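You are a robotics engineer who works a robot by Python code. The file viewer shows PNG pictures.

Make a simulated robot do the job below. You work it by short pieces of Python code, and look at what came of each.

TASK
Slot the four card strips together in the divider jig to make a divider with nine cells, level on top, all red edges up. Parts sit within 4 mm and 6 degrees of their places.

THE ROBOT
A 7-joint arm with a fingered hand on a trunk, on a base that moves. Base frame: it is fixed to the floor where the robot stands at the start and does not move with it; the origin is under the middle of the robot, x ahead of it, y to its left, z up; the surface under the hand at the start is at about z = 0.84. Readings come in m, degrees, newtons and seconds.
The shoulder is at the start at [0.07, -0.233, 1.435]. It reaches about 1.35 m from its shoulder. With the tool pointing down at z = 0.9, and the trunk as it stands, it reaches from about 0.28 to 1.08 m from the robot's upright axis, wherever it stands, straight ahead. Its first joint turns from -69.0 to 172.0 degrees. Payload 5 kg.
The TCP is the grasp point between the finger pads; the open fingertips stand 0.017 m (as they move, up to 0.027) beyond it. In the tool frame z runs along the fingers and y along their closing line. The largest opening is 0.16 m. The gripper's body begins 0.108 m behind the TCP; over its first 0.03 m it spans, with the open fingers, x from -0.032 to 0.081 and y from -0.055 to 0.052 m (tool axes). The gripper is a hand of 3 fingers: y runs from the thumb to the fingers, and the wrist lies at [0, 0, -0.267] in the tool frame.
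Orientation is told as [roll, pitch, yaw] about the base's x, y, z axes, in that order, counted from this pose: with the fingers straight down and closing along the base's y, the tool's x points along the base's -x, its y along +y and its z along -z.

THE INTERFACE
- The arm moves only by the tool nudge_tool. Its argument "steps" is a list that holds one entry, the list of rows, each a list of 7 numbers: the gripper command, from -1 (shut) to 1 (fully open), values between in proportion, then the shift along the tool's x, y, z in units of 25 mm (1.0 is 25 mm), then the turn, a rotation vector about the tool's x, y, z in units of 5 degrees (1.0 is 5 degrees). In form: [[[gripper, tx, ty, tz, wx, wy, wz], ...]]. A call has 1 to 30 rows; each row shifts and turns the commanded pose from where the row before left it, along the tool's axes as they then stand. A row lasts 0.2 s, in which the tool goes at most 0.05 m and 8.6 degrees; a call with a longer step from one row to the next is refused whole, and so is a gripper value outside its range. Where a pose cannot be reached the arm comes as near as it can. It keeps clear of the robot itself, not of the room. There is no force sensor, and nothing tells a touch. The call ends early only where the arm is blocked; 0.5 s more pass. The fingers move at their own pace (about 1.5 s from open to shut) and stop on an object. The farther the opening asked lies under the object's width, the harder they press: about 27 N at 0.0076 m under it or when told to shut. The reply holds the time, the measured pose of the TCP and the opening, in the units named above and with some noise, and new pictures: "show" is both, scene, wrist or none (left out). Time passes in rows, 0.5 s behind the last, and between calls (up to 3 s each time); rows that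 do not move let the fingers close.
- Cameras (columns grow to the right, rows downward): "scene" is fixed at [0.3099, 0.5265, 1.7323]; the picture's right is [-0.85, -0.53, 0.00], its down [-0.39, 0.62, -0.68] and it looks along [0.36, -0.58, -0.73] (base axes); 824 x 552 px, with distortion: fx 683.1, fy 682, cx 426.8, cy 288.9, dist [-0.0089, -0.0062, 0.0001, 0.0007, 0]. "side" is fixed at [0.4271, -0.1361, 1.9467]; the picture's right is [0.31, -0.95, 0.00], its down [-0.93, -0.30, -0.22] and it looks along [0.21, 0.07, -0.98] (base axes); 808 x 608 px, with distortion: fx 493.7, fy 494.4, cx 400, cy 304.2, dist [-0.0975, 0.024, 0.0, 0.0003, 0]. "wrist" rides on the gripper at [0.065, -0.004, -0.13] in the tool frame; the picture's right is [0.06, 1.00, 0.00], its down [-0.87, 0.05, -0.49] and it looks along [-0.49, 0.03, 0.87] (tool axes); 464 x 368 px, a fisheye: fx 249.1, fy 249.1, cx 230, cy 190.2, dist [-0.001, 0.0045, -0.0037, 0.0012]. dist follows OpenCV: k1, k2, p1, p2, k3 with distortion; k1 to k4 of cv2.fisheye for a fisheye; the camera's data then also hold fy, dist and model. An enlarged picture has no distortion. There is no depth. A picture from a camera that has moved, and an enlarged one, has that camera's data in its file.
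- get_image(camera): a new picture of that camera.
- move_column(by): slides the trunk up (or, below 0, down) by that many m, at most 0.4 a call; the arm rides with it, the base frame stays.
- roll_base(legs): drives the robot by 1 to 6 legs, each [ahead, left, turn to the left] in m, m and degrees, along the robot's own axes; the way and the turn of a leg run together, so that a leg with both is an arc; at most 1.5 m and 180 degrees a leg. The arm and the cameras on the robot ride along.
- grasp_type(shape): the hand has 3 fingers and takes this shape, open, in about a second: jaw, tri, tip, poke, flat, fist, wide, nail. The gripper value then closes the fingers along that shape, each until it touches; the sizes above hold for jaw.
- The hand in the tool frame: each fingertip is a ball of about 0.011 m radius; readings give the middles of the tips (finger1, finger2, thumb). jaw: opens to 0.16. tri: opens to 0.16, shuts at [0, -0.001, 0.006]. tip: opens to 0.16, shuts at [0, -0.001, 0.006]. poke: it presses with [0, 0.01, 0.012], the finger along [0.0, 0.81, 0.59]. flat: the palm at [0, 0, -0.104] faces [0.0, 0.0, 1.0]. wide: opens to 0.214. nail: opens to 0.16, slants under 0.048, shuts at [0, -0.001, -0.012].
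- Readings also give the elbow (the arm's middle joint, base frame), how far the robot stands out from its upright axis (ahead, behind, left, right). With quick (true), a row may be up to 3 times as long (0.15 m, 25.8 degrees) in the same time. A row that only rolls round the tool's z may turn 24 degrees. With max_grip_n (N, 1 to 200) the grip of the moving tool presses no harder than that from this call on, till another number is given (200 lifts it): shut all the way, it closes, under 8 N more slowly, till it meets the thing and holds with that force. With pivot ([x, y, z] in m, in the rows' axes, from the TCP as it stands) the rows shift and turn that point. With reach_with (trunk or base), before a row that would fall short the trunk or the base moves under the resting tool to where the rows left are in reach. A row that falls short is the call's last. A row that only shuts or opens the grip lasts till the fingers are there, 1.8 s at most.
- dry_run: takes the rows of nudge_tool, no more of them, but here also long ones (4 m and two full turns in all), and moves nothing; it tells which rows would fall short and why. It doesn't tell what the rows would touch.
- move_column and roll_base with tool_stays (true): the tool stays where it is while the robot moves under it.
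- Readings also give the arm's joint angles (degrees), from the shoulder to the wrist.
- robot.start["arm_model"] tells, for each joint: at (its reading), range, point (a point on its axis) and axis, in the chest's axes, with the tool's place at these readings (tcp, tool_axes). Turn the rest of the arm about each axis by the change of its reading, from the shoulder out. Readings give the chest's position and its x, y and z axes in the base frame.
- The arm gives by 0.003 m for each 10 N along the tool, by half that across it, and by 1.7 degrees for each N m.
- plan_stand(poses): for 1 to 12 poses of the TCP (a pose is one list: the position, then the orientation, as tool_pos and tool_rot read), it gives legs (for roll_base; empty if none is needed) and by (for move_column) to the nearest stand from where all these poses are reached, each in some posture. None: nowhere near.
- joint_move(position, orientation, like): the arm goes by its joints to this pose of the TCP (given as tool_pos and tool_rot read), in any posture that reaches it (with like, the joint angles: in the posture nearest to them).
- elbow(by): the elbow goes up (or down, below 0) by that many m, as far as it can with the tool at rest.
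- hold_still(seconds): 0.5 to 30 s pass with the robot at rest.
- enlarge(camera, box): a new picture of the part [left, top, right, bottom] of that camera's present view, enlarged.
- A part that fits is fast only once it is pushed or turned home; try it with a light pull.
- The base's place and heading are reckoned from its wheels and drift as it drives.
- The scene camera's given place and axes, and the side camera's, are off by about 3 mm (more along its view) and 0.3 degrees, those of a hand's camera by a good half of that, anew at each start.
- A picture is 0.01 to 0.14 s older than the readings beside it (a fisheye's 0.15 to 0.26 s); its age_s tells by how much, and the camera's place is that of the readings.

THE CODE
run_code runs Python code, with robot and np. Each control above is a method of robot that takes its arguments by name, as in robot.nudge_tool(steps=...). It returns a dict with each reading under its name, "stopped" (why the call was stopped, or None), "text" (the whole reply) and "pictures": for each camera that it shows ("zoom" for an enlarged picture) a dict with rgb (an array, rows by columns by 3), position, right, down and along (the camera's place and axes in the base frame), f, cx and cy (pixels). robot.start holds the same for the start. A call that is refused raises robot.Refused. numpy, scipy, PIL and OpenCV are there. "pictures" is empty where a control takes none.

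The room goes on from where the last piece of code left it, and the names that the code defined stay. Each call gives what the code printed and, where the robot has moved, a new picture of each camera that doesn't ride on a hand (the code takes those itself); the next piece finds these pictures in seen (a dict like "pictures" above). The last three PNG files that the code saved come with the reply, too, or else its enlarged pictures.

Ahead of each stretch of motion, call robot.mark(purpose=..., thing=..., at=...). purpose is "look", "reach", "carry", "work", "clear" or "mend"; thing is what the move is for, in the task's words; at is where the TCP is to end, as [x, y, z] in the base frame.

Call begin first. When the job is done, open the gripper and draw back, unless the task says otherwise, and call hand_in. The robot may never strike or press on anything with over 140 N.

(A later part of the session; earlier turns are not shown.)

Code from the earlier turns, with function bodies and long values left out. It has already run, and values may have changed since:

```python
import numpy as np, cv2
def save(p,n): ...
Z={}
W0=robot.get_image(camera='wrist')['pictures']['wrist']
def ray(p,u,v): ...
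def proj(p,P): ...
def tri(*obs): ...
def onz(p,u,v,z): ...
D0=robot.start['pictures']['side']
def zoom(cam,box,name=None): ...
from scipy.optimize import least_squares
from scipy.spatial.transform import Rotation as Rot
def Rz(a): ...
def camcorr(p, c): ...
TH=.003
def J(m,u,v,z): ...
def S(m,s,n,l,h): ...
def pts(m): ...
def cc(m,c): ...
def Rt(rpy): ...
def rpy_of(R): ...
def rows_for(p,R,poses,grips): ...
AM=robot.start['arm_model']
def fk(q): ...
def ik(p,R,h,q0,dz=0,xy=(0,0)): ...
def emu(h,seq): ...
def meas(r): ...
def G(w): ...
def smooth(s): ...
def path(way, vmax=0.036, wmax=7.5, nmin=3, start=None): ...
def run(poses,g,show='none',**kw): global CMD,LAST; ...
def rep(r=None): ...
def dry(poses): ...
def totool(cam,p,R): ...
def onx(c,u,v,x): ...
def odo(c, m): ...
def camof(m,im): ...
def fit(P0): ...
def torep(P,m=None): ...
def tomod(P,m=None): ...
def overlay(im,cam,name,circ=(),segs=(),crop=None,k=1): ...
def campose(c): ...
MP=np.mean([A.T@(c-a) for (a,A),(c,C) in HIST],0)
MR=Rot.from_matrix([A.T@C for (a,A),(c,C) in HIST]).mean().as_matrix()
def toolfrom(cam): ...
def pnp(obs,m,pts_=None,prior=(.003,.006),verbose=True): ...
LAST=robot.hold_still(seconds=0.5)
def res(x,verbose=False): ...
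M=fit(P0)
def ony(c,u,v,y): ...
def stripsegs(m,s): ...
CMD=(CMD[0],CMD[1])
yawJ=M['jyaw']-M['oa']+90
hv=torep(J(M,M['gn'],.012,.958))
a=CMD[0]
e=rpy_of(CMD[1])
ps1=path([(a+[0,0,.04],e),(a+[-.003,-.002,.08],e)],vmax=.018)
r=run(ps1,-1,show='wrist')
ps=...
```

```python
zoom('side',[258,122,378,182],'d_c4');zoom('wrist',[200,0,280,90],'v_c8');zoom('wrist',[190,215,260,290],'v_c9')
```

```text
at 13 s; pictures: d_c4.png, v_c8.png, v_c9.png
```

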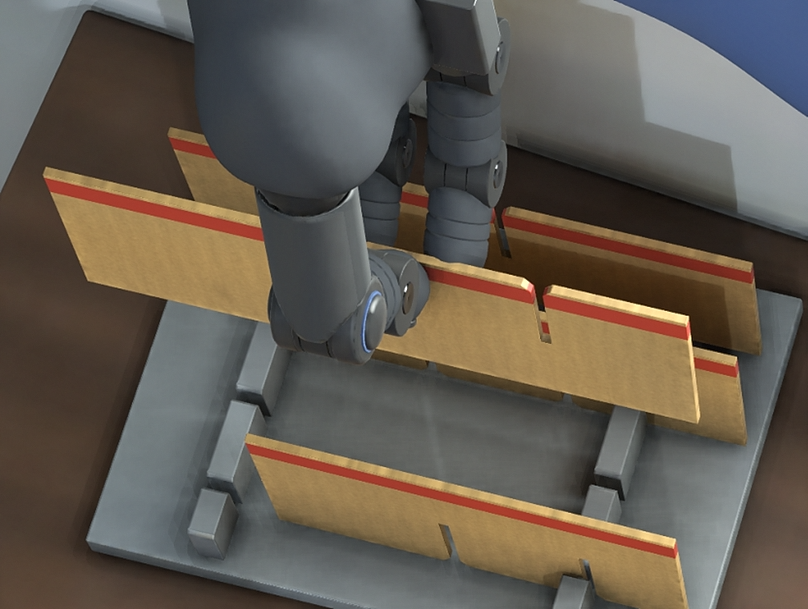

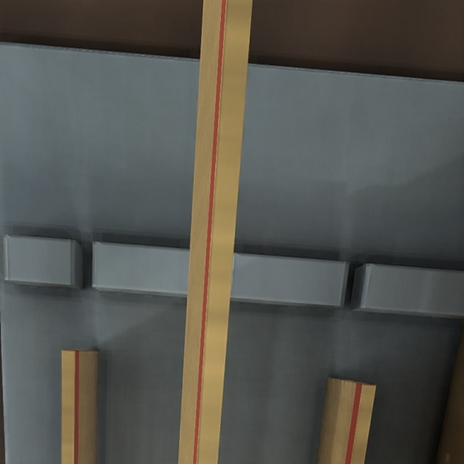

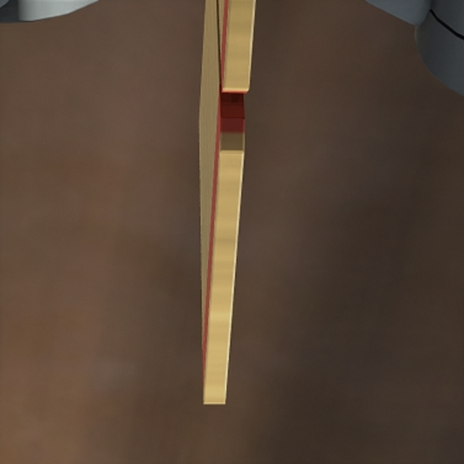

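```python
H=.0595
def spt(T,n,l,h): return T[0]+T[1]@np.array([n,l,h])
def fitstrip(T0,pobs,lobs=(),prior=(.01,.1),verbose=True):
    # pobs: (cam,(n,l,h),u,v[,w]); lobs: (cam,(n,l,h),(n,l,h),u,v[,w]); the strip's origin: middle of its bottom edge
    def mk(x): return (T0[0]+x[:3],T0[1]@Rot.from_rotvec(x[3:]).as_matrix())
    def f(x):
        T=mk(x);r=[]
        for ob in pobs:
            c,P,u,v=ob[:4];w=ob[4] if len(ob)>4 else 1.5
            r+=list((proj(c,spt(T,*P))[0]-[u,v])/w)
        for ob in lobs:
            c,P,Q,u,v=ob[:5];w=ob[5] if len(ob)>5 else 1.5
            a,b=proj(c,[spt(T,*P),spt(T,*Q)]);d=(b-a)/np.linalg.norm(b-a);r.append((d[0]*(v-a[1])-d[1]*(u-a[0]))/w)
        return np.r_[r,x[:3]/prior[0],x[3:]/prior[1]]
    s=least_squares(f,np.zeros(6),x_scale=.001,loss='soft_l1')
    if verbose: print('res',s.fun[:-6].round(1),'\nsd',np.sqrt(np.diag(np.linalg.inv(s.jac.T@s.jac))))
    return mk(s.x)
def desc(T): return T[0],Rot.from_matrix(T[1]).as_euler('xyz',degrees=True).round(2)
def wcam(im): return odo(camcorr(Z[im],cc(M,'w')),M)
L=M['Ll']/2;h=TH/2
cs,cd=camof(M,'s_c4'),camof(M,'d_c4')
T0=(S(M,'C',0,0,0)+[-.003,0,.094],Rz(M['Cyaw']))
Tf=fitstrip(T0,[(cs,(0,L,H),164,403),(cs,(-h,L,0),221,492,3),(cs,(0,-L,H),540,27),(cs,(-h,-L,0),575,119,3),(cd,(0,L,H),45,173),(cd,(-h,L,0),88,281,3),(cd,(0,-L,H),689,320),(cd,(-h,-L,0),699,422,3)])
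print(desc(Tf))
def toolmod(r):
    p,R=meas(r);return tomod(p),Rz(M['oa'])@R
def inv(T): return (-T[1].T@T[0],T[1].T)
def mul(A,B): return (A[0]+A[1]@B[0],A[1]@B[1])
Tt=toolmod(LAST);Th=mul(inv(Tt),Tf);print('in hand (fixed cams)',Th[0],Th[1])
def handcam(im):
    c=dict(Z[im]);c['position']=MP.copy();c['right'],c['down'],c['along']=MR.T;return camcorr(c,cc(M,'w'))
c8,c9=handcam('v_c8'),handcam('v_c9')
top=lambda n:((n,-.05,H),(n,.05,H));bot=lambda n:((n,-.05,0),(n,.05,0))
Th2=fitstrip(Th,[(c9,(0,-L,H),214.5,404),(c9,(-h,-L,0),199,125,4)],[(c8,*top(-h),226,10),(c8,*top(h),252,10),(c8,*top(-h),197,455),(c8,*top(h),219,455),(c8,*bot(-h),203,10),(c8,*bot(-h),178,455)],prior=(.001,.03))
print('in hand (wrist)',Th2[0],Th2[1])
```

```text
res [-0.1  0.2  0.1  0.2 -0.9 -0.8 -0.4  0.1 -0.3 -0.1  0.2 -0.1  0.2  1.1
  0.3  0.2] 
sd [0.0007 0.0004 0.0007 0.0056 0.0128 0.0043]
(array([0.9029, 0.2183, 0.9428]), array([0.19, 2.11, 3.92]))
in hand (fixed cams) [ 0.0106 -0.0025  0.061 ] [[ 0.0039  1.     -0.0013]
 [ 0.9994 -0.0039  0.0334]
 [ 0.0334 -0.0015 -0.9994]]
res [ 0.   0.2  0.  -0.8 -0.2  0.1 -0.4  0.6  0.1 -0.4] 
sd [0.0009 0.0002 0.0008 0.0161 0.0038 0.0016]
in hand (wrist) [ 0.0107 -0.0033  0.0613] [[-0.0009  1.      0.0021]
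 [ 0.9988  0.0008  0.0499]
 [ 0.0499  0.0021 -0.9988]]
at 13 s; pictures: none, as the robot has not moved
```

```python
def toolfor(Ts,Th):
    T=mul(Ts,inv(Th));return torep(T[0]),rpy_of(Rz(-M['oa'])@T[1])
ThC=Th2
hv,he=toolfor((J(M,M['gn'],0,M['zt']+.010),Rz(M['jyaw']+180)),ThC);print(hv,he)
ps=path([([.86,.165,1.015],[0,0,-68]),([.69,-.04,1.005],[he[0]/2,0,10]),(hv+[.012,.012,.018],he-[0,0,5]),(hv,he)],vmax=.032,wmax=7.55)
print(len(ps))
r=run(ps+[ps[-1]]*3,-1,show='wrist')
save(r['pictures']['wrist'],'w4.png')
zoom('scene',[470,300,590,380],'s_a1');zoom('scene',[530,215,640,300],'s_a2')
```

```text
[ 0.5088 -0.2309  0.9549] [ 2.858   0.1175 88.7376]
25
t 18.4 pos [0.508, -0.2305, 0.9556] rot [2.8, 0.4, 88.5] w 0.0002 | cmd [ 0.5088 -0.2309  0.9549] [ 2.86  0.12 88.74]
 tips [[0.0149, 0.0095, 0.0062], [-0.015, 0.0094, 0.0052], [0.0006, -0.0098, 0.0035]] q [111.0, 76.2, -132.9, 143.7, -73.1, -12.2, -2.7] chest [0.0066, -0.0059, 1.4165]
at 18 s; pictures: scene, side, w4.png, s_a1.png, s_a2.png
```

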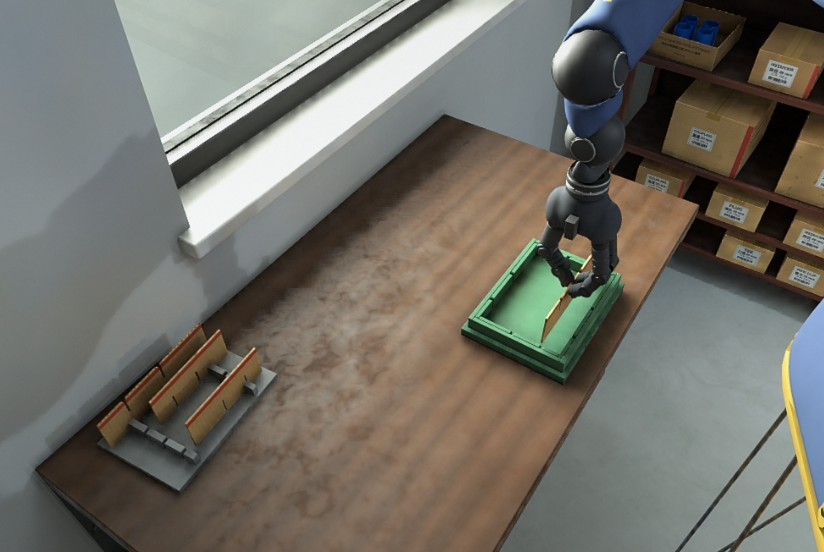

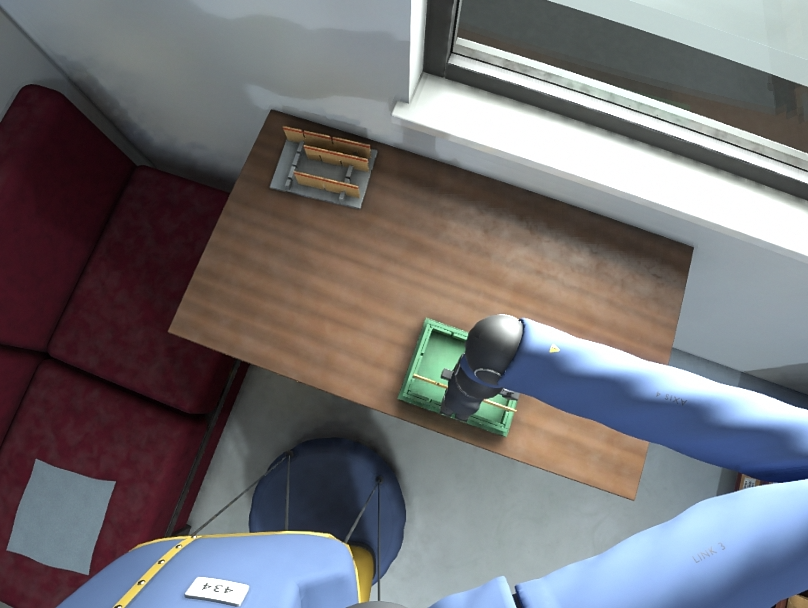

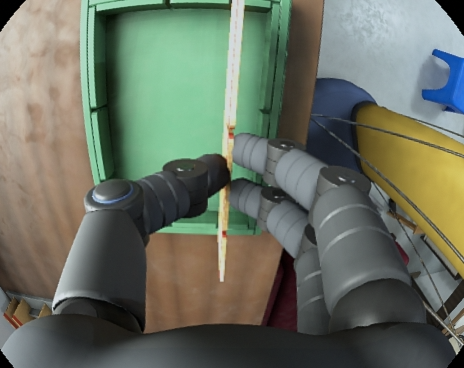

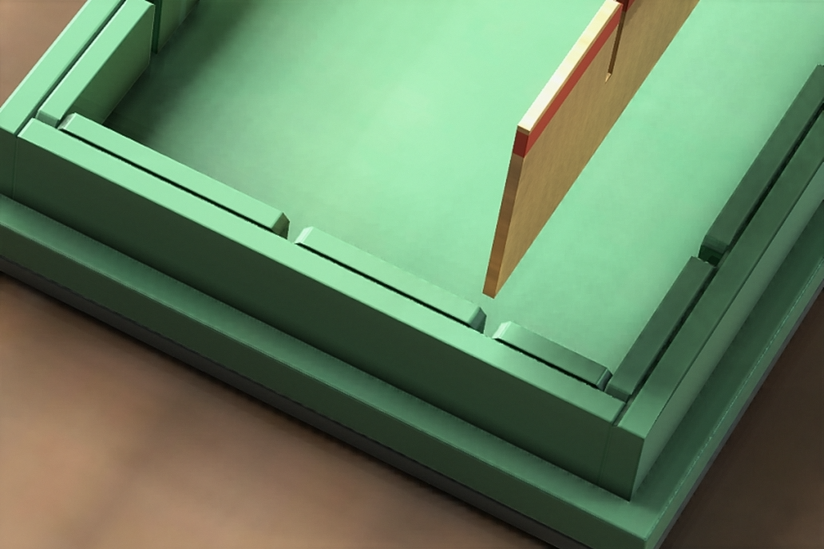

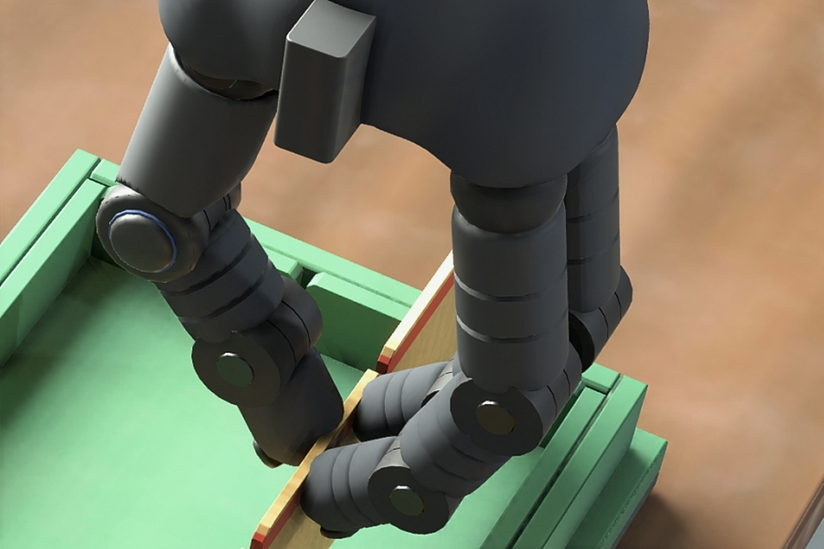

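```python
zoom('side',[395,358,451,400],'d_a1');zoom('side',[480,392,536,434],'d_a2');zoom('wrist',[150,0,290,60],'v_a1')
```

```text
at 18 s; pictures: d_a1.png, d_a2.png, v_a1.png
```

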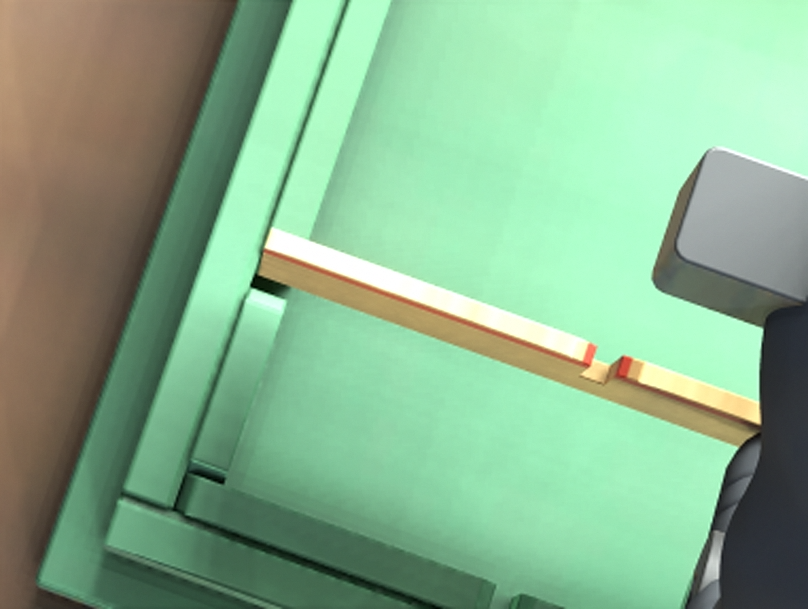

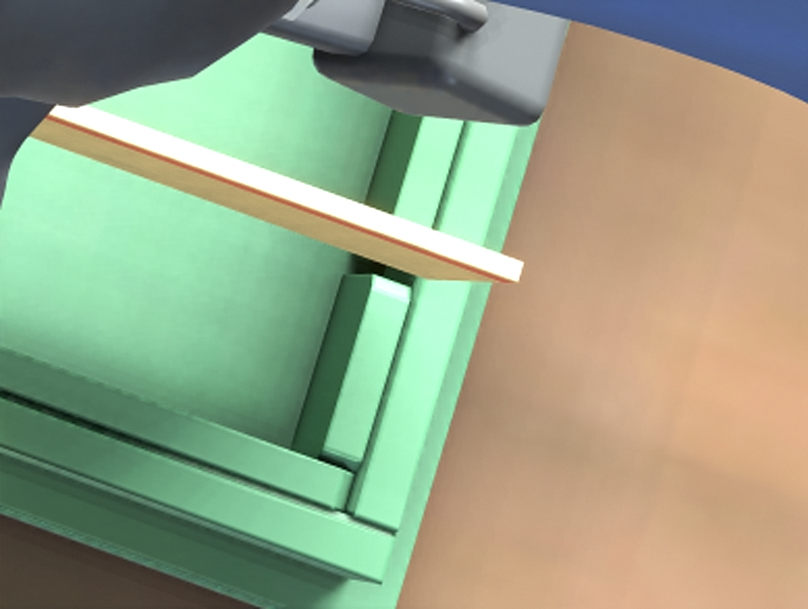

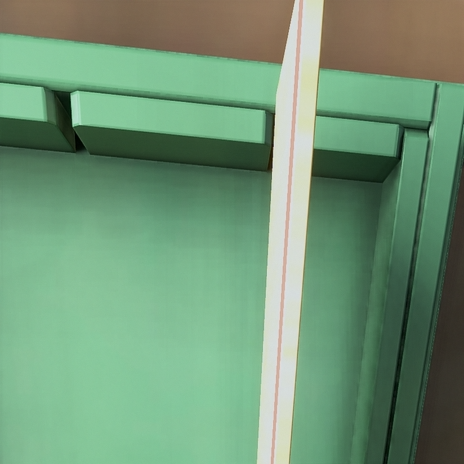

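```python
def jigsegs(m,col=(255,0,255)):
    hu,hv,zt,tw,tl=m['hu'],m['hv'],m['zt'],m['tw'],m['tl'];out=[]
    for e in (0,tw,tw+tl):
        c=[J(m,a*(hu-e),b*(hv-e),zt) for a,b in((1,1),(1,-1),(-1,-1),(-1,1),(1,1))]
        for i in range(4):
            for k in range(8): out.append((c[i]+(c[i+1]-c[i])*k/8,c[i]+(c[i+1]-c[i])*(k+.6)/8,col))
    for g in ('gn','gf'):
        for b in (1,-1): out.append((J(m,m[g],b*(hv-tw+.003),zt),J(m,m[g],b*(hv-tw-tl-.002),zt),(255,0,0)))
    for g in ('gl','gr'):
        for a in (1,-1): out.append((J(m,a*(hu-tw+.003),m[g],zt),J(m,a*(hu-tw-tl-.002),m[g],zt),(255,0,0)))
    return out
def tsegs(T,L):
    out=[]
    for n in (-h,h):
        for g in(1,-1):
            out+=[(spt(T,n,g*L,H),spt(T,n,g*(L-.02),H)),(spt(T,n,g*L,H),spt(T,n,g*L,0)),(spt(T,n,g*L,0),spt(T,n,g*(L-.02),0))]
    return out
def injig(T):
    A=mul(inv((J(M,0,0,0),Rz(M['jyaw']))),T);return A
def report(T,L):
    A=injig(T);print('jig frame',desc(A))
    for g in(1,-1): print(' end',g,'bottom',spt(A,0,g*L,0)*1000,'top',spt(A,0,g*L,H)*1000)
    print(' grooves u',M['gn']*1e3,M['gf']*1e3,'v',M['gl']*1e3,M['gr']*1e3,'inner half',(M['hu']-M['tw'])*1e3,(M['hv']-M['tw'])*1e3,'zt',M['zt']*1e3,'zf',M['zf']*1e3)
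d1,d2,s1=camof(M,'d_a1'),camof(M,'d_a2'),camof(M,'s_a1')
Tk=mul(toolmod(LAST),ThC);report(Tk,L)
Tf=fitstrip(Tk,[(d1,(h,-L,H),264,249),(d1,(-h,-L,H),271,228),(d1,(h,-L,0),258,274),(d2,(-h,L,H),523,262),(d2,(h,L,H),518,283),(d2,(h,L,0),426,280,3),(s1,(-h,-L,H),518,126),(s1,(h,-L,H),529,132),(s1,(-h,-L,0),483,292),(s1,(h,-L,0),494,298)],prior=(.005,.01))
report(Tf,L)
sg=jigsegs(M)+tsegs(Tf,L)
overlay(Z['d_a1']['rgb'],d1,'ov1.png',[],sg,crop=(130,150,430,400),k=3)
overlay(Z['d_a2']['rgb'],d2,'ov2.png',[],sg,crop=(280,150,580,400),k=3)
overlay(Z['s_a1']['rgb'],s1,'ov3.png',[],sg,crop=(380,100,680,420),k=3)
```

```text
jig frame (array([-0.0426,  0.0001,  0.8943]), array([  0.28,   0.06, 179.76]))
 end 1 bottom [ -43.0263 -107.5459  894.7907] top [ -43.0856 -107.2524  954.2899]
 end -1 bottom [-42.134  107.7442 893.7295] top [-42.1934 108.0377 953.2287]
 grooves u -41.79257437351711 10.201944263009404 v 57.61227155624616 -14.10249773553671 inner half 78.3292564680233 108.14372194880953 zt 883.5047054007721 zf 859.7539876578484
res [-0.2 -0.7 -0.1 -0.4 -1.4  0.1  1.4  0.4  0.6  0.2  0.6 -0.1  0.  -0.1
  0.9 -0.2 -0.5  1.  -0.   0.9] 
sd [0.0002 0.0002 0.0005 0.0035 0.0035 0.0009]
jig frame (array([-0.0413,  0.0002,  0.8955]), array([  0.11,   0.91, 179.91]))
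 end 1 bottom [ -41.4777 -107.4377  895.7245] top [ -42.4259 -107.3256  955.2169]
 end -1 bottom [-41.1424 107.8562 895.3244] top [-42.0905 107.9683 954.8167]
 grooves u -41.79257437351711 10.201944263009404 v 57.61227155624616 -14.10249773553671 inner half 78.3292564680233 108.14372194880953 zt 883.5047054007721 zf 859.7539876578484
at 18 s; pictures: ov1.png, ov2.png, ov3.png
```

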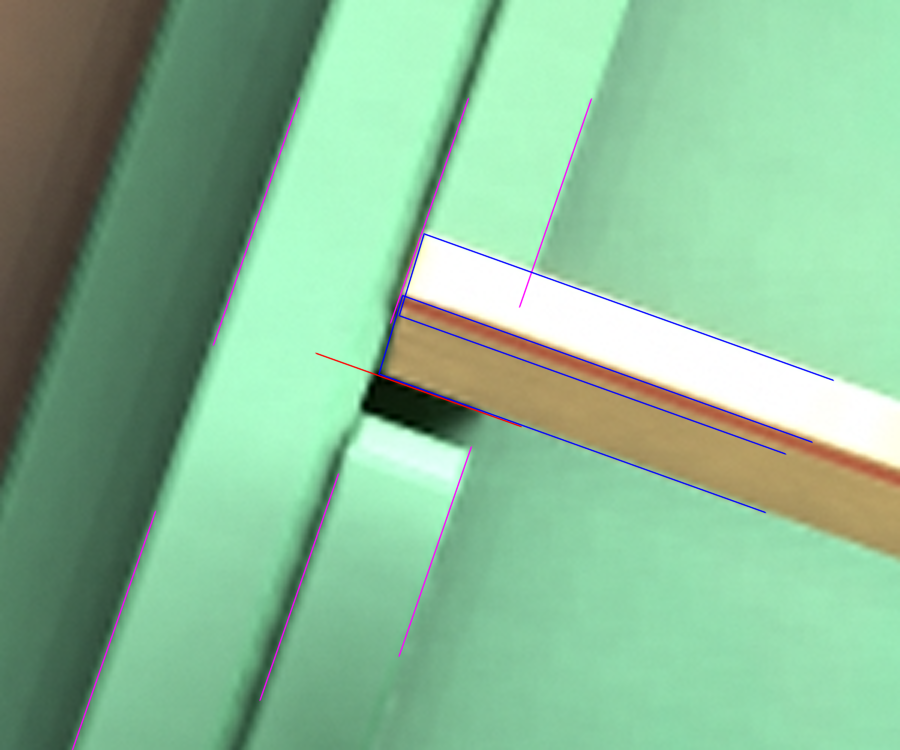

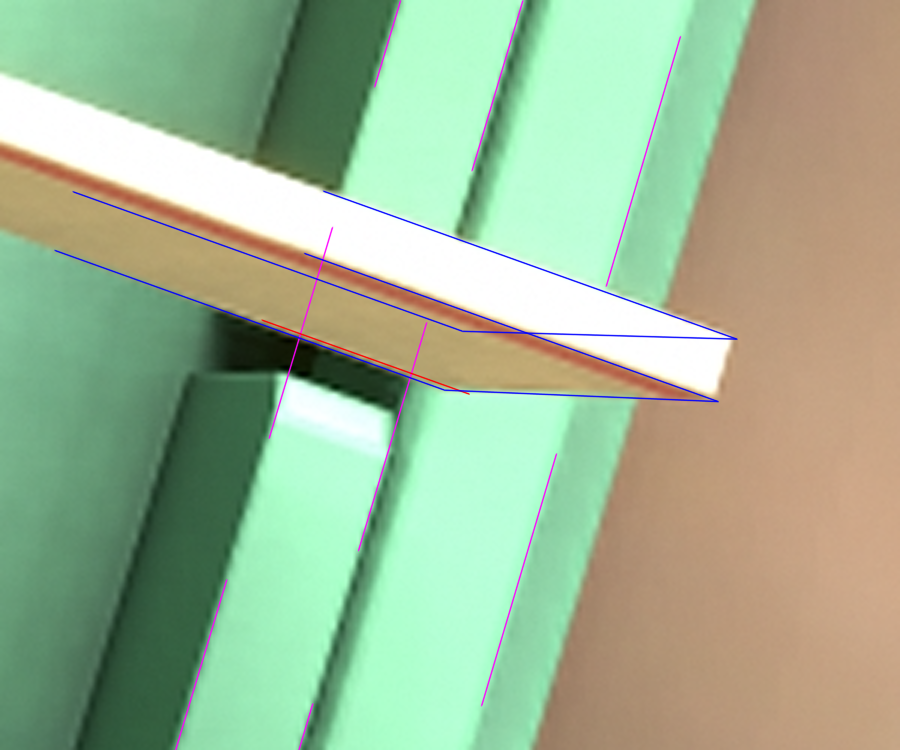

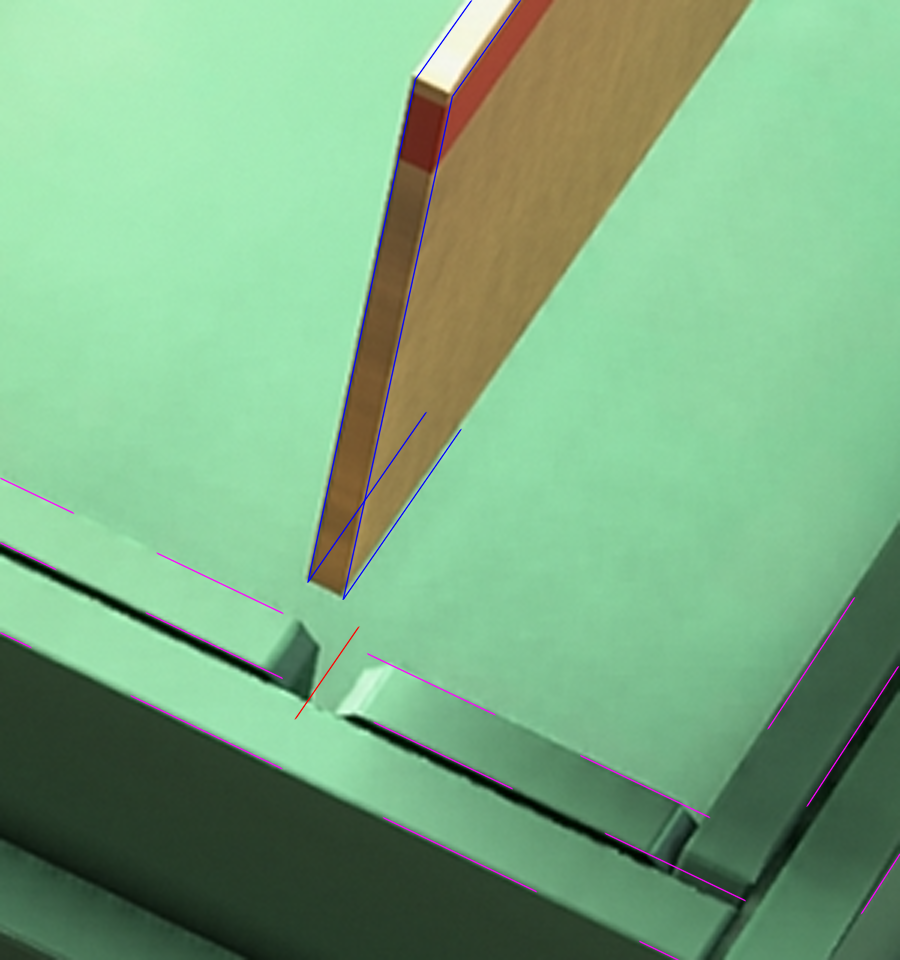

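```python
def corrected(Tcur,Tdes):
    # the commanded pose that takes the held strip from Tcur to Tdes (model frame)
    Tc=(tomod(CMD[0]),Rz(M['oa'])@CMD[1]);D=mul(Tdes,inv(Tcur));T=mul(D,Tc)
    return torep(T[0]),rpy_of(Rz(-M['oa'])@T[1])
def jigT(u,v,z,e): return (J(M,u,v,z),Rz(M['jyaw'])@Rot.from_euler('xyz',e,degrees=True).as_matrix())
q,e=corrected(Tf,jigT(M['gn'],0,M['zt']-.006,[0,0.3,180]));print(q-CMD[0],e-rpy_of(CMD[1]))
ps=path([(np.r_[q[:2],CMD[0][2]-.006],e),(q,e)],vmax=.004)
r=run(ps+[ps[-1]],-1)
zoom('side',[395,358,451,400],'d_a1');zoom('side',[480,392,536,434],'d_a2');zoom('scene',[470,300,590,380],'s_a1')
```

```text
[ 0.0001 -0.0003 -0.018 ] [ 0.613  -0.108   0.0894]
t 19.9 pos [0.5081, -0.2307, 0.9371] rot [3.3, 0.3, 88.7] w 0.0002 | cmd [ 0.5089 -0.2312  0.9369] [ 3.47  0.01 88.83]
 tips [[0.0149, 0.0095, 0.0062], [-0.015, 0.0094, 0.0052], [0.0006, -0.0098, 0.0035]] q [110.7, 76.1, -133.3, 142.9, -72.4, -12.1, -3.8] chest [0.0059, -0.0067, 1.404]
at 20 s; pictures: scene, side, d_a1.png, d_a2.png, s_a1.png
```

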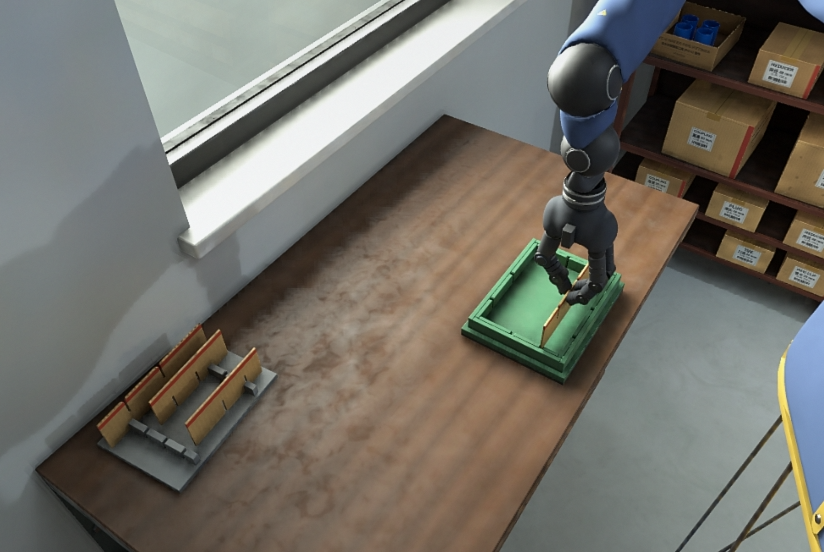

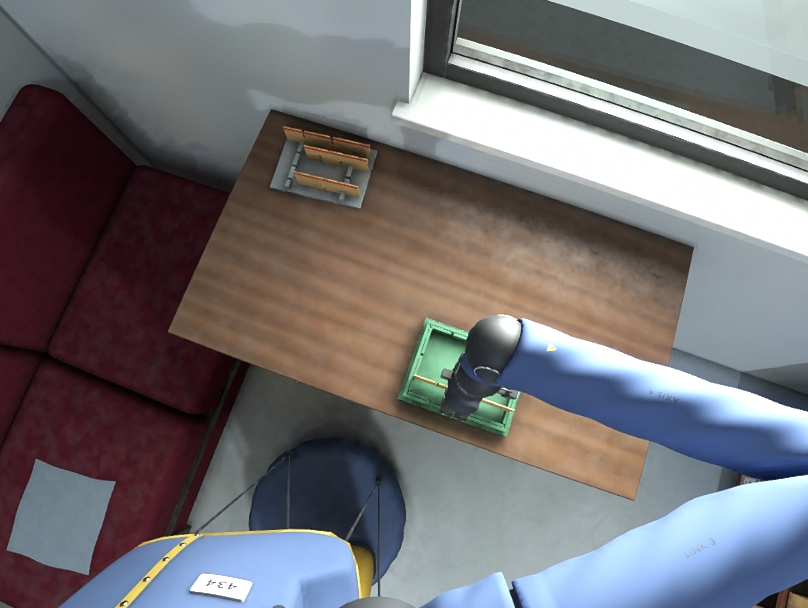

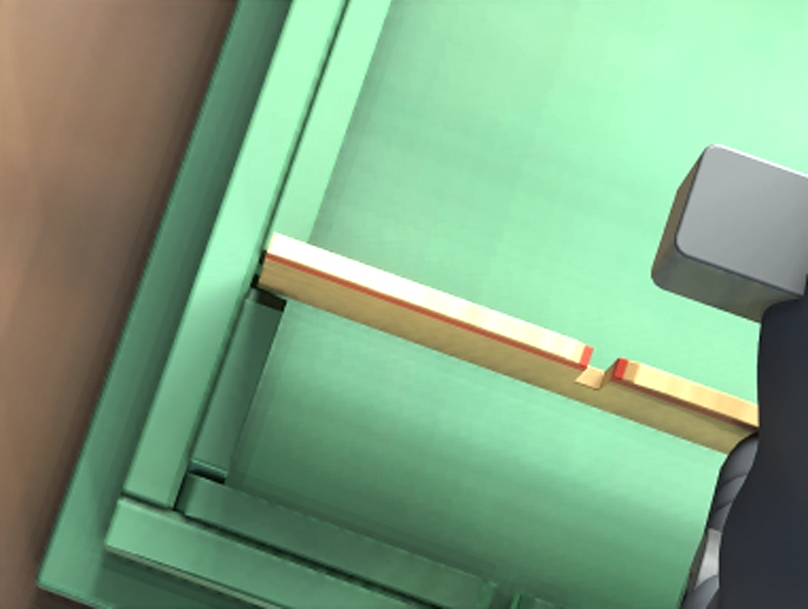

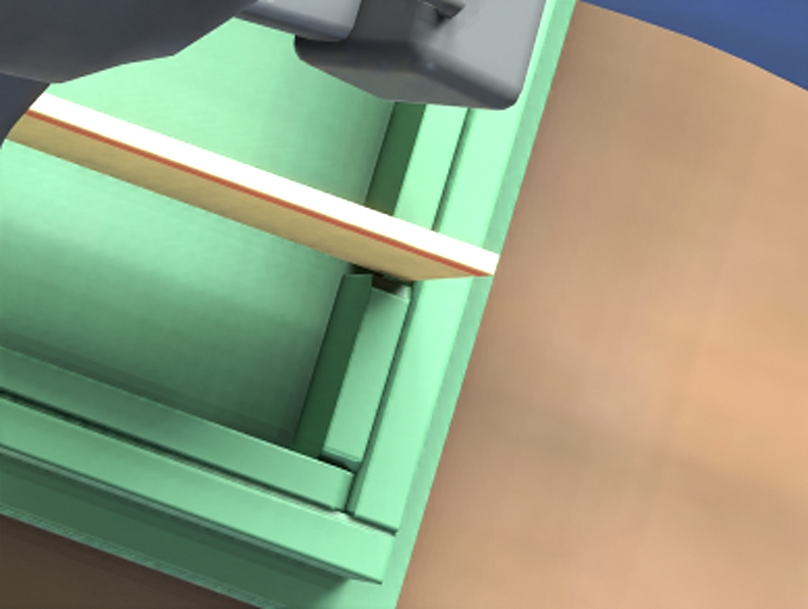

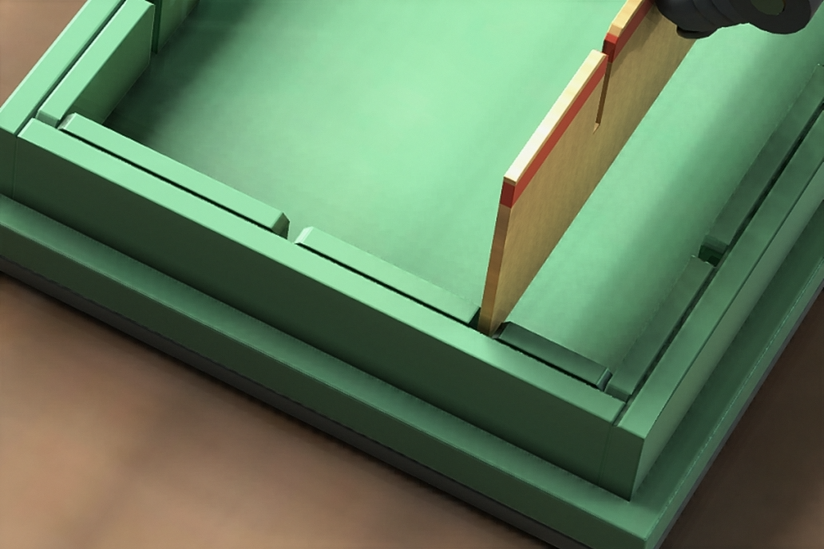

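```python
ps=path([(CMD[0]+[0,0,-.0183],rpy_of(CMD[1]))],vmax=.005)
r=run(ps+[ps[-1]],-1)
zoom('side',[395,358,451,400],'d_a1');zoom('side',[480,392,536,434],'d_a2');zoom('scene',[470,300,590,380],'s_a1')
Tk=mul(toolmod(LAST),ThC)
Tseat=jigT(M['gn'],0,M['zf'],[0,0,180])
sg=tsegs(Tseat,L)
overlay(Z['d_a2']['rgb'],d2,'ov2.png',[],sg,crop=(280,150,580,400),k=3)
overlay(Z['s_a1']['rgb'],s1,'ov3.png',[],sg,crop=(380,100,680,420),k=3)
```

```text
t 21.4 pos [0.5088, -0.2312, 0.9203] rot [3.3, 0.3, 88.7] w 0.0002 | cmd [ 0.5089 -0.2312  0.9186] [ 3.47  0.01 88.83]
 tips [[0.0149, 0.0095, 0.0062], [-0.015, 0.0094, 0.0052], [0.0006, -0.0098, 0.0035]] q [108.3, 75.6, -133.7, 141.8, -70.5, -14.0, -4.9] chest [0.0058, -0.0066, 1.404]
at 21 s; pictures: scene, side, s_a1.png, ov2.png, ov3.png
```

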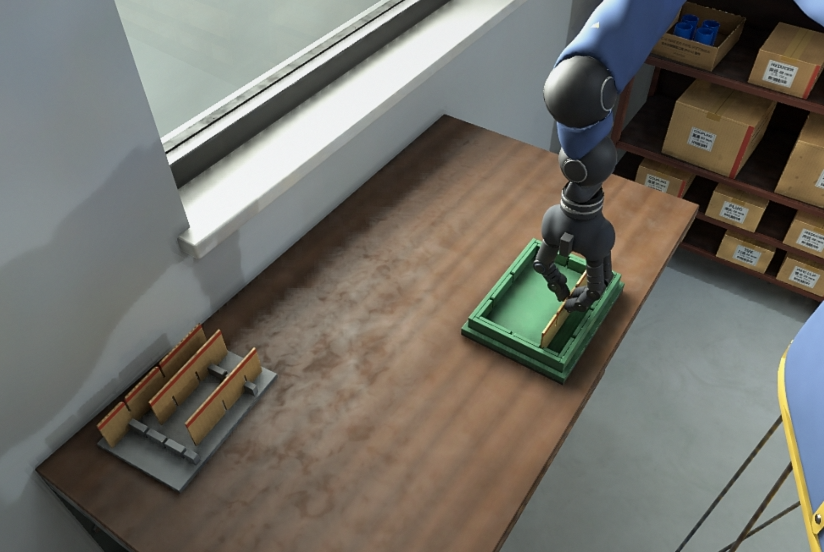

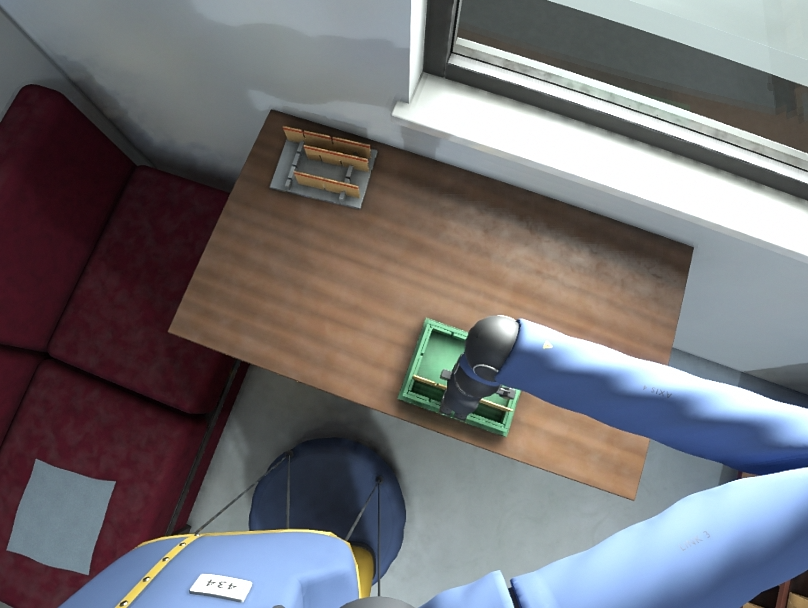

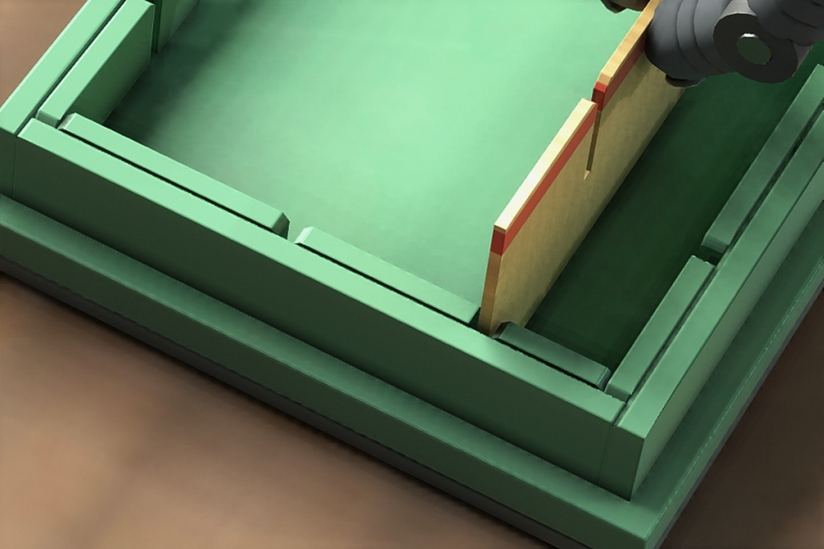

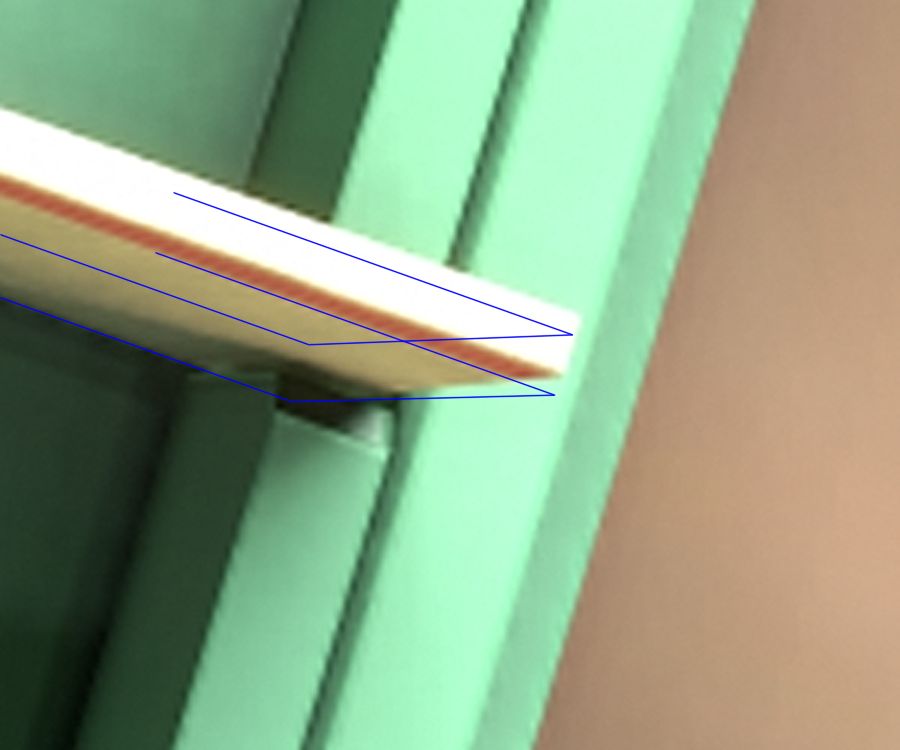

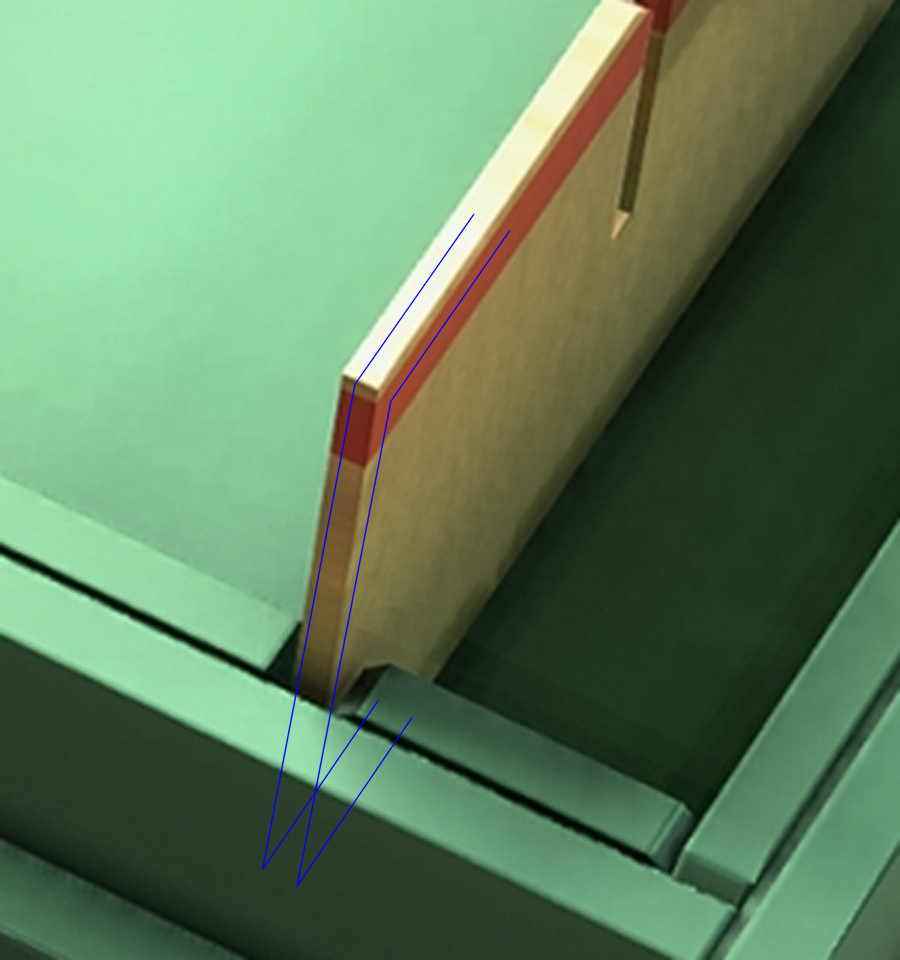

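```python
zoom('scene',[150,180,240,270],'s_w');zoom('side',[380,60,450,135],'d_w');zoom('side',[262,105,392,215],'d_rack2')
hc=dict(W0);hc['position']=MP.copy();hc['right'],hc['down'],hc['along']=MR.T
for x in (.012,.014,.016): print('thumb mid knuckle',onx(hc,113,192,x),'finger',onx(hc,342,177,x+.012))
```

```text
thumb mid knuckle [ 0.012  -0.0529 -0.0438] finger [ 0.024   0.0472 -0.0404]
thumb mid knuckle [ 0.014  -0.0511 -0.0471] finger [ 0.026   0.0447 -0.0448]
thumb mid knuckle [ 0.016  -0.0493 -0.0504] finger [ 0.028   0.0422 -0.0492]
at 21 s; pictures: s_w.png, d_w.png, d_rack2.png
```

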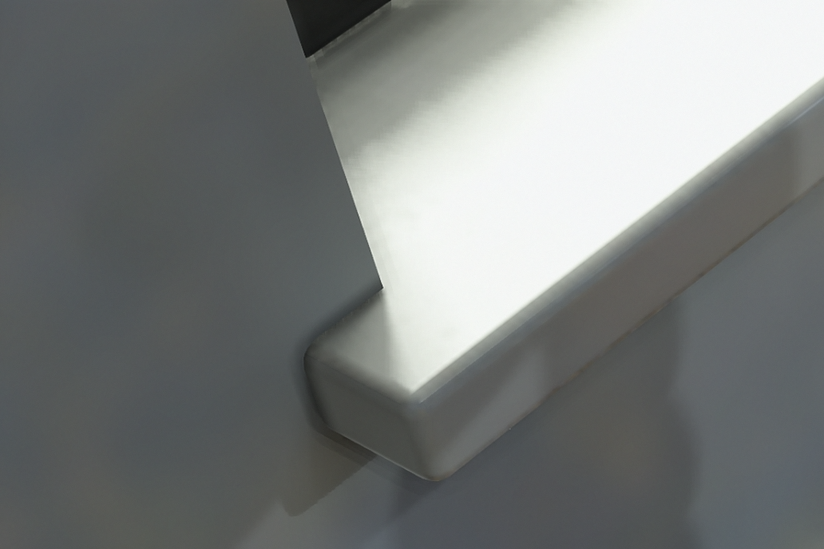

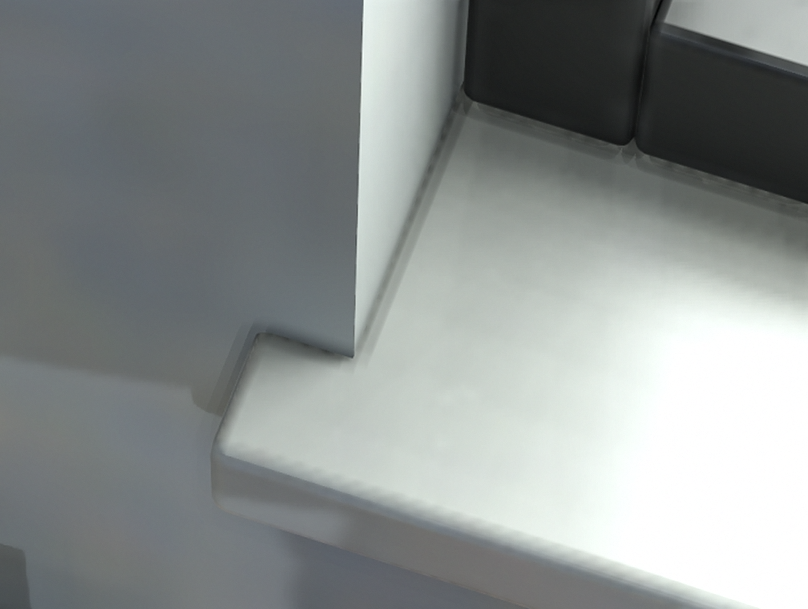

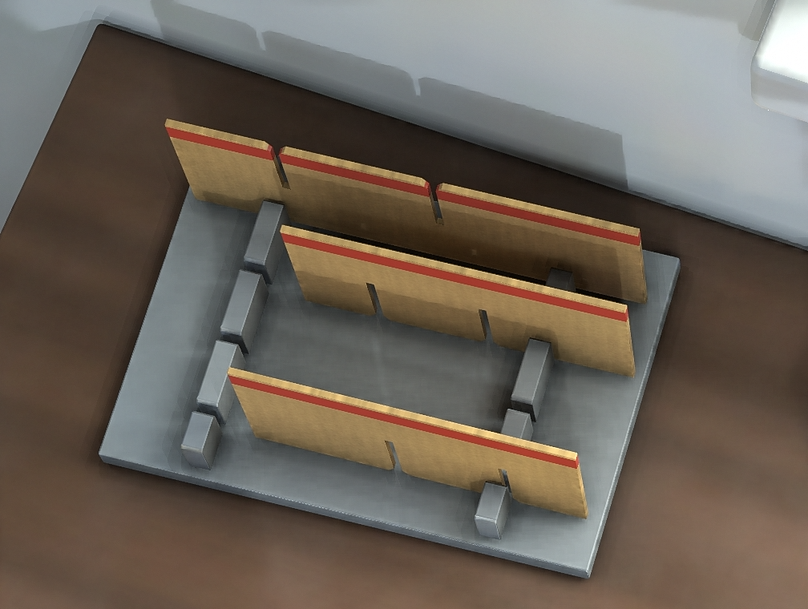

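```python
X,e=tri((camof(M,'s_w'),383,289),(camof(M,'d_w'),354,357));print('wall corner',X,e)
c=camof(M,'d_rack2');zt_=M['zb']+M['H']
o=pts(M)
for n,u,v in [('A+',166,123),('A-',640,232),('B+',281.5,229),('B-',627,310),('D+',229,371),('D-',577,456)]: print(n,onz(c,u,v,zt_),o[n])
print('table edge',onz(c,101,23,.838),onz(c,807,250,.838))
# wrist ball size from the side picture taken over the jig
print(np.linalg.norm(np.array([.53,-.23,1.29])-D0['position']))
def joints(q):
    T=np.eye(4);out=[]
    for i in range(7):
        a=np.array(AM['axis'][i]);a=a/np.linalg.norm(a);c=np.array(AM['point'][i]);out.append((T@np.r_[c,1])[:3])
        Ri=Rot.from_rotvec(a*np.radians(q[i]-AM['at'][i])).as_matrix();Ti=np.eye(4);Ti[:3,:3]=Ri;Ti[:3,3]=c-Ri@c;T=T@Ti
    return np.array(out)
for lean in (0,-4):
    q,er,el=ik((.982,.215,.909),Rt([lean,0,94]),22.3,np.array([93,15,-120,60,-65,15,-25.]),dz=-.02)
    print(q.round(0),er,(Rz(22.3)@joints(q)[3:].T).T+[.009,-.002,1.414])
zoom('side',[455,300,555,420],'d_wr')
```

```text
wall corner [1.0433 0.0452 1.0283] [np.float64(0.2), np.float64(0.2)]
A+ [0.9739 0.3359 0.9077] [0.9754 0.3363 0.9077]
A- [0.9882 0.121  0.9077] [0.9896 0.1215 0.9077]
B+ [0.9414 0.2697 0.9077] [0.943  0.27   0.9077]
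B- [0.9512 0.1144 0.9077] [0.9529 0.1147 0.9077]
D+ [0.8712 0.2675 0.9077] [0.8726 0.2677 0.9077]
D- [0.88   0.1126 0.9077] [0.8812 0.1124 0.9077]
table edge [1.0506 0.4159 0.838 ] [1.0412 0.0618 0.838 ]
0.6713125278139833
[  92.   14. -122.   52.  -65.   20.  -30.] 0.0001748379475539342 [[ 0.7058 -0.0773  1.4161]
 [ 0.9614  0.2274  1.264 ]
 [ 0.991   0.2131  1.1757]
 [ 0.991   0.213   1.1207]]
[  92.   16. -121.   58.  -63.   14.  -27.] 2.2508817085524615e-05 [[ 0.7095 -0.0976  1.4229]
 [ 0.9444  0.2203  1.2646]
 [ 0.9725  0.2118  1.1751]
 [ 0.9762  0.212   1.1202]]
at 21 s; pictures: d_wr.png
```

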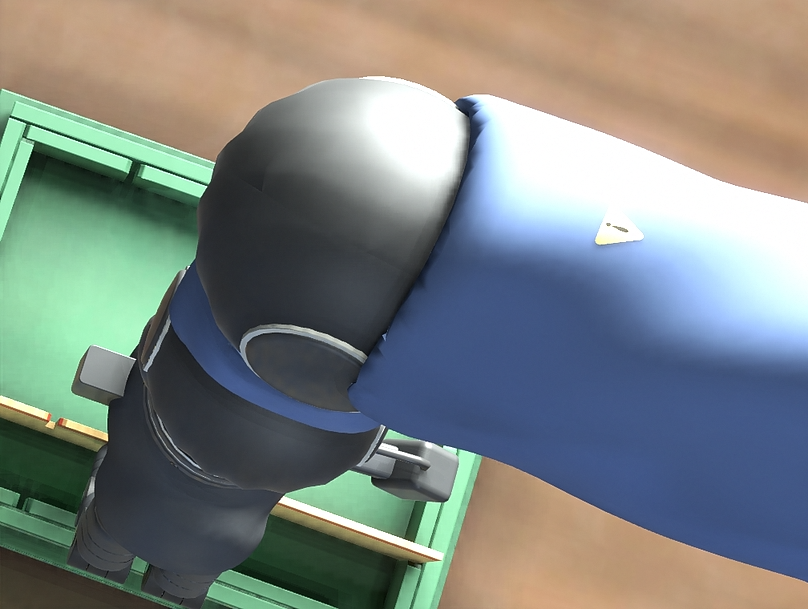

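```python
gA=torep(S(M,'A',0,.018,M['H']));print(gA)
yA=M['Ayaw']-M['oa']-90
pA=torep(J(M,M['gf'],.018,.955))
seq=[(CMD[0]+[0,0,.04],[0,0,88]),((.72,0,1.0),[0,0,0]),(gA+[-.01,0,.04],[2,0,yA]),(gA,[2,0,yA]),(gA+[-.01,0,.09],[2,0,yA]),((.75,0,1.0),[0,0,-88]),(pA,[4,0,-91.3]),(pA-[0,0,.036],[4,0,-91.3])]
print(robot.dry_run(steps=[rows_for(*CMD,[(np.array(a),Rt(b)) for a,b in seq],[-.9]*len(seq))])['text'])
print(Rt([2,0,-86])[:,2],Rt([0,2,-86])[:,2])
for q0 in ([100,70,-125,135,-72,-12,165.],[110,60,-140,135,-60,-12,160.]):
    q,er,el=ik(pA,Rt([4,0,-91.3]),22.3,np.array(q0),dz=-.02);print(q.round(0),er,el)
```

```text
[0.9805 0.2517 0.9077]
would fall short: row 1, 7 (row 1: joint 4 at its end (1 is at the shoulder); short by 0.017 m and 2.0 degrees; another posture of the arm reaches the last pose; with reach_with the robot looks for a place from which the rows are in reach)
fingertips at the last pose, as now bent (base frame): [[0.571, -0.209, 0.915], [0.57, -0.239, 0.915], [0.551, -0.224, 0.916]]
[ 0.0348  0.0024 -0.9994] [-0.0024  0.0348 -0.9994]
[ 62.  79. -76. 139. -84. -17. 172.] 0.6331301329943707 [ 0.4707 -0.6424  1.3599]
[ 62.  79. -76. 139. -84. -17. 172.] 0.6331330105605258 [ 0.4707 -0.6424  1.3599]
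at 21 s; pictures: scene, side
```

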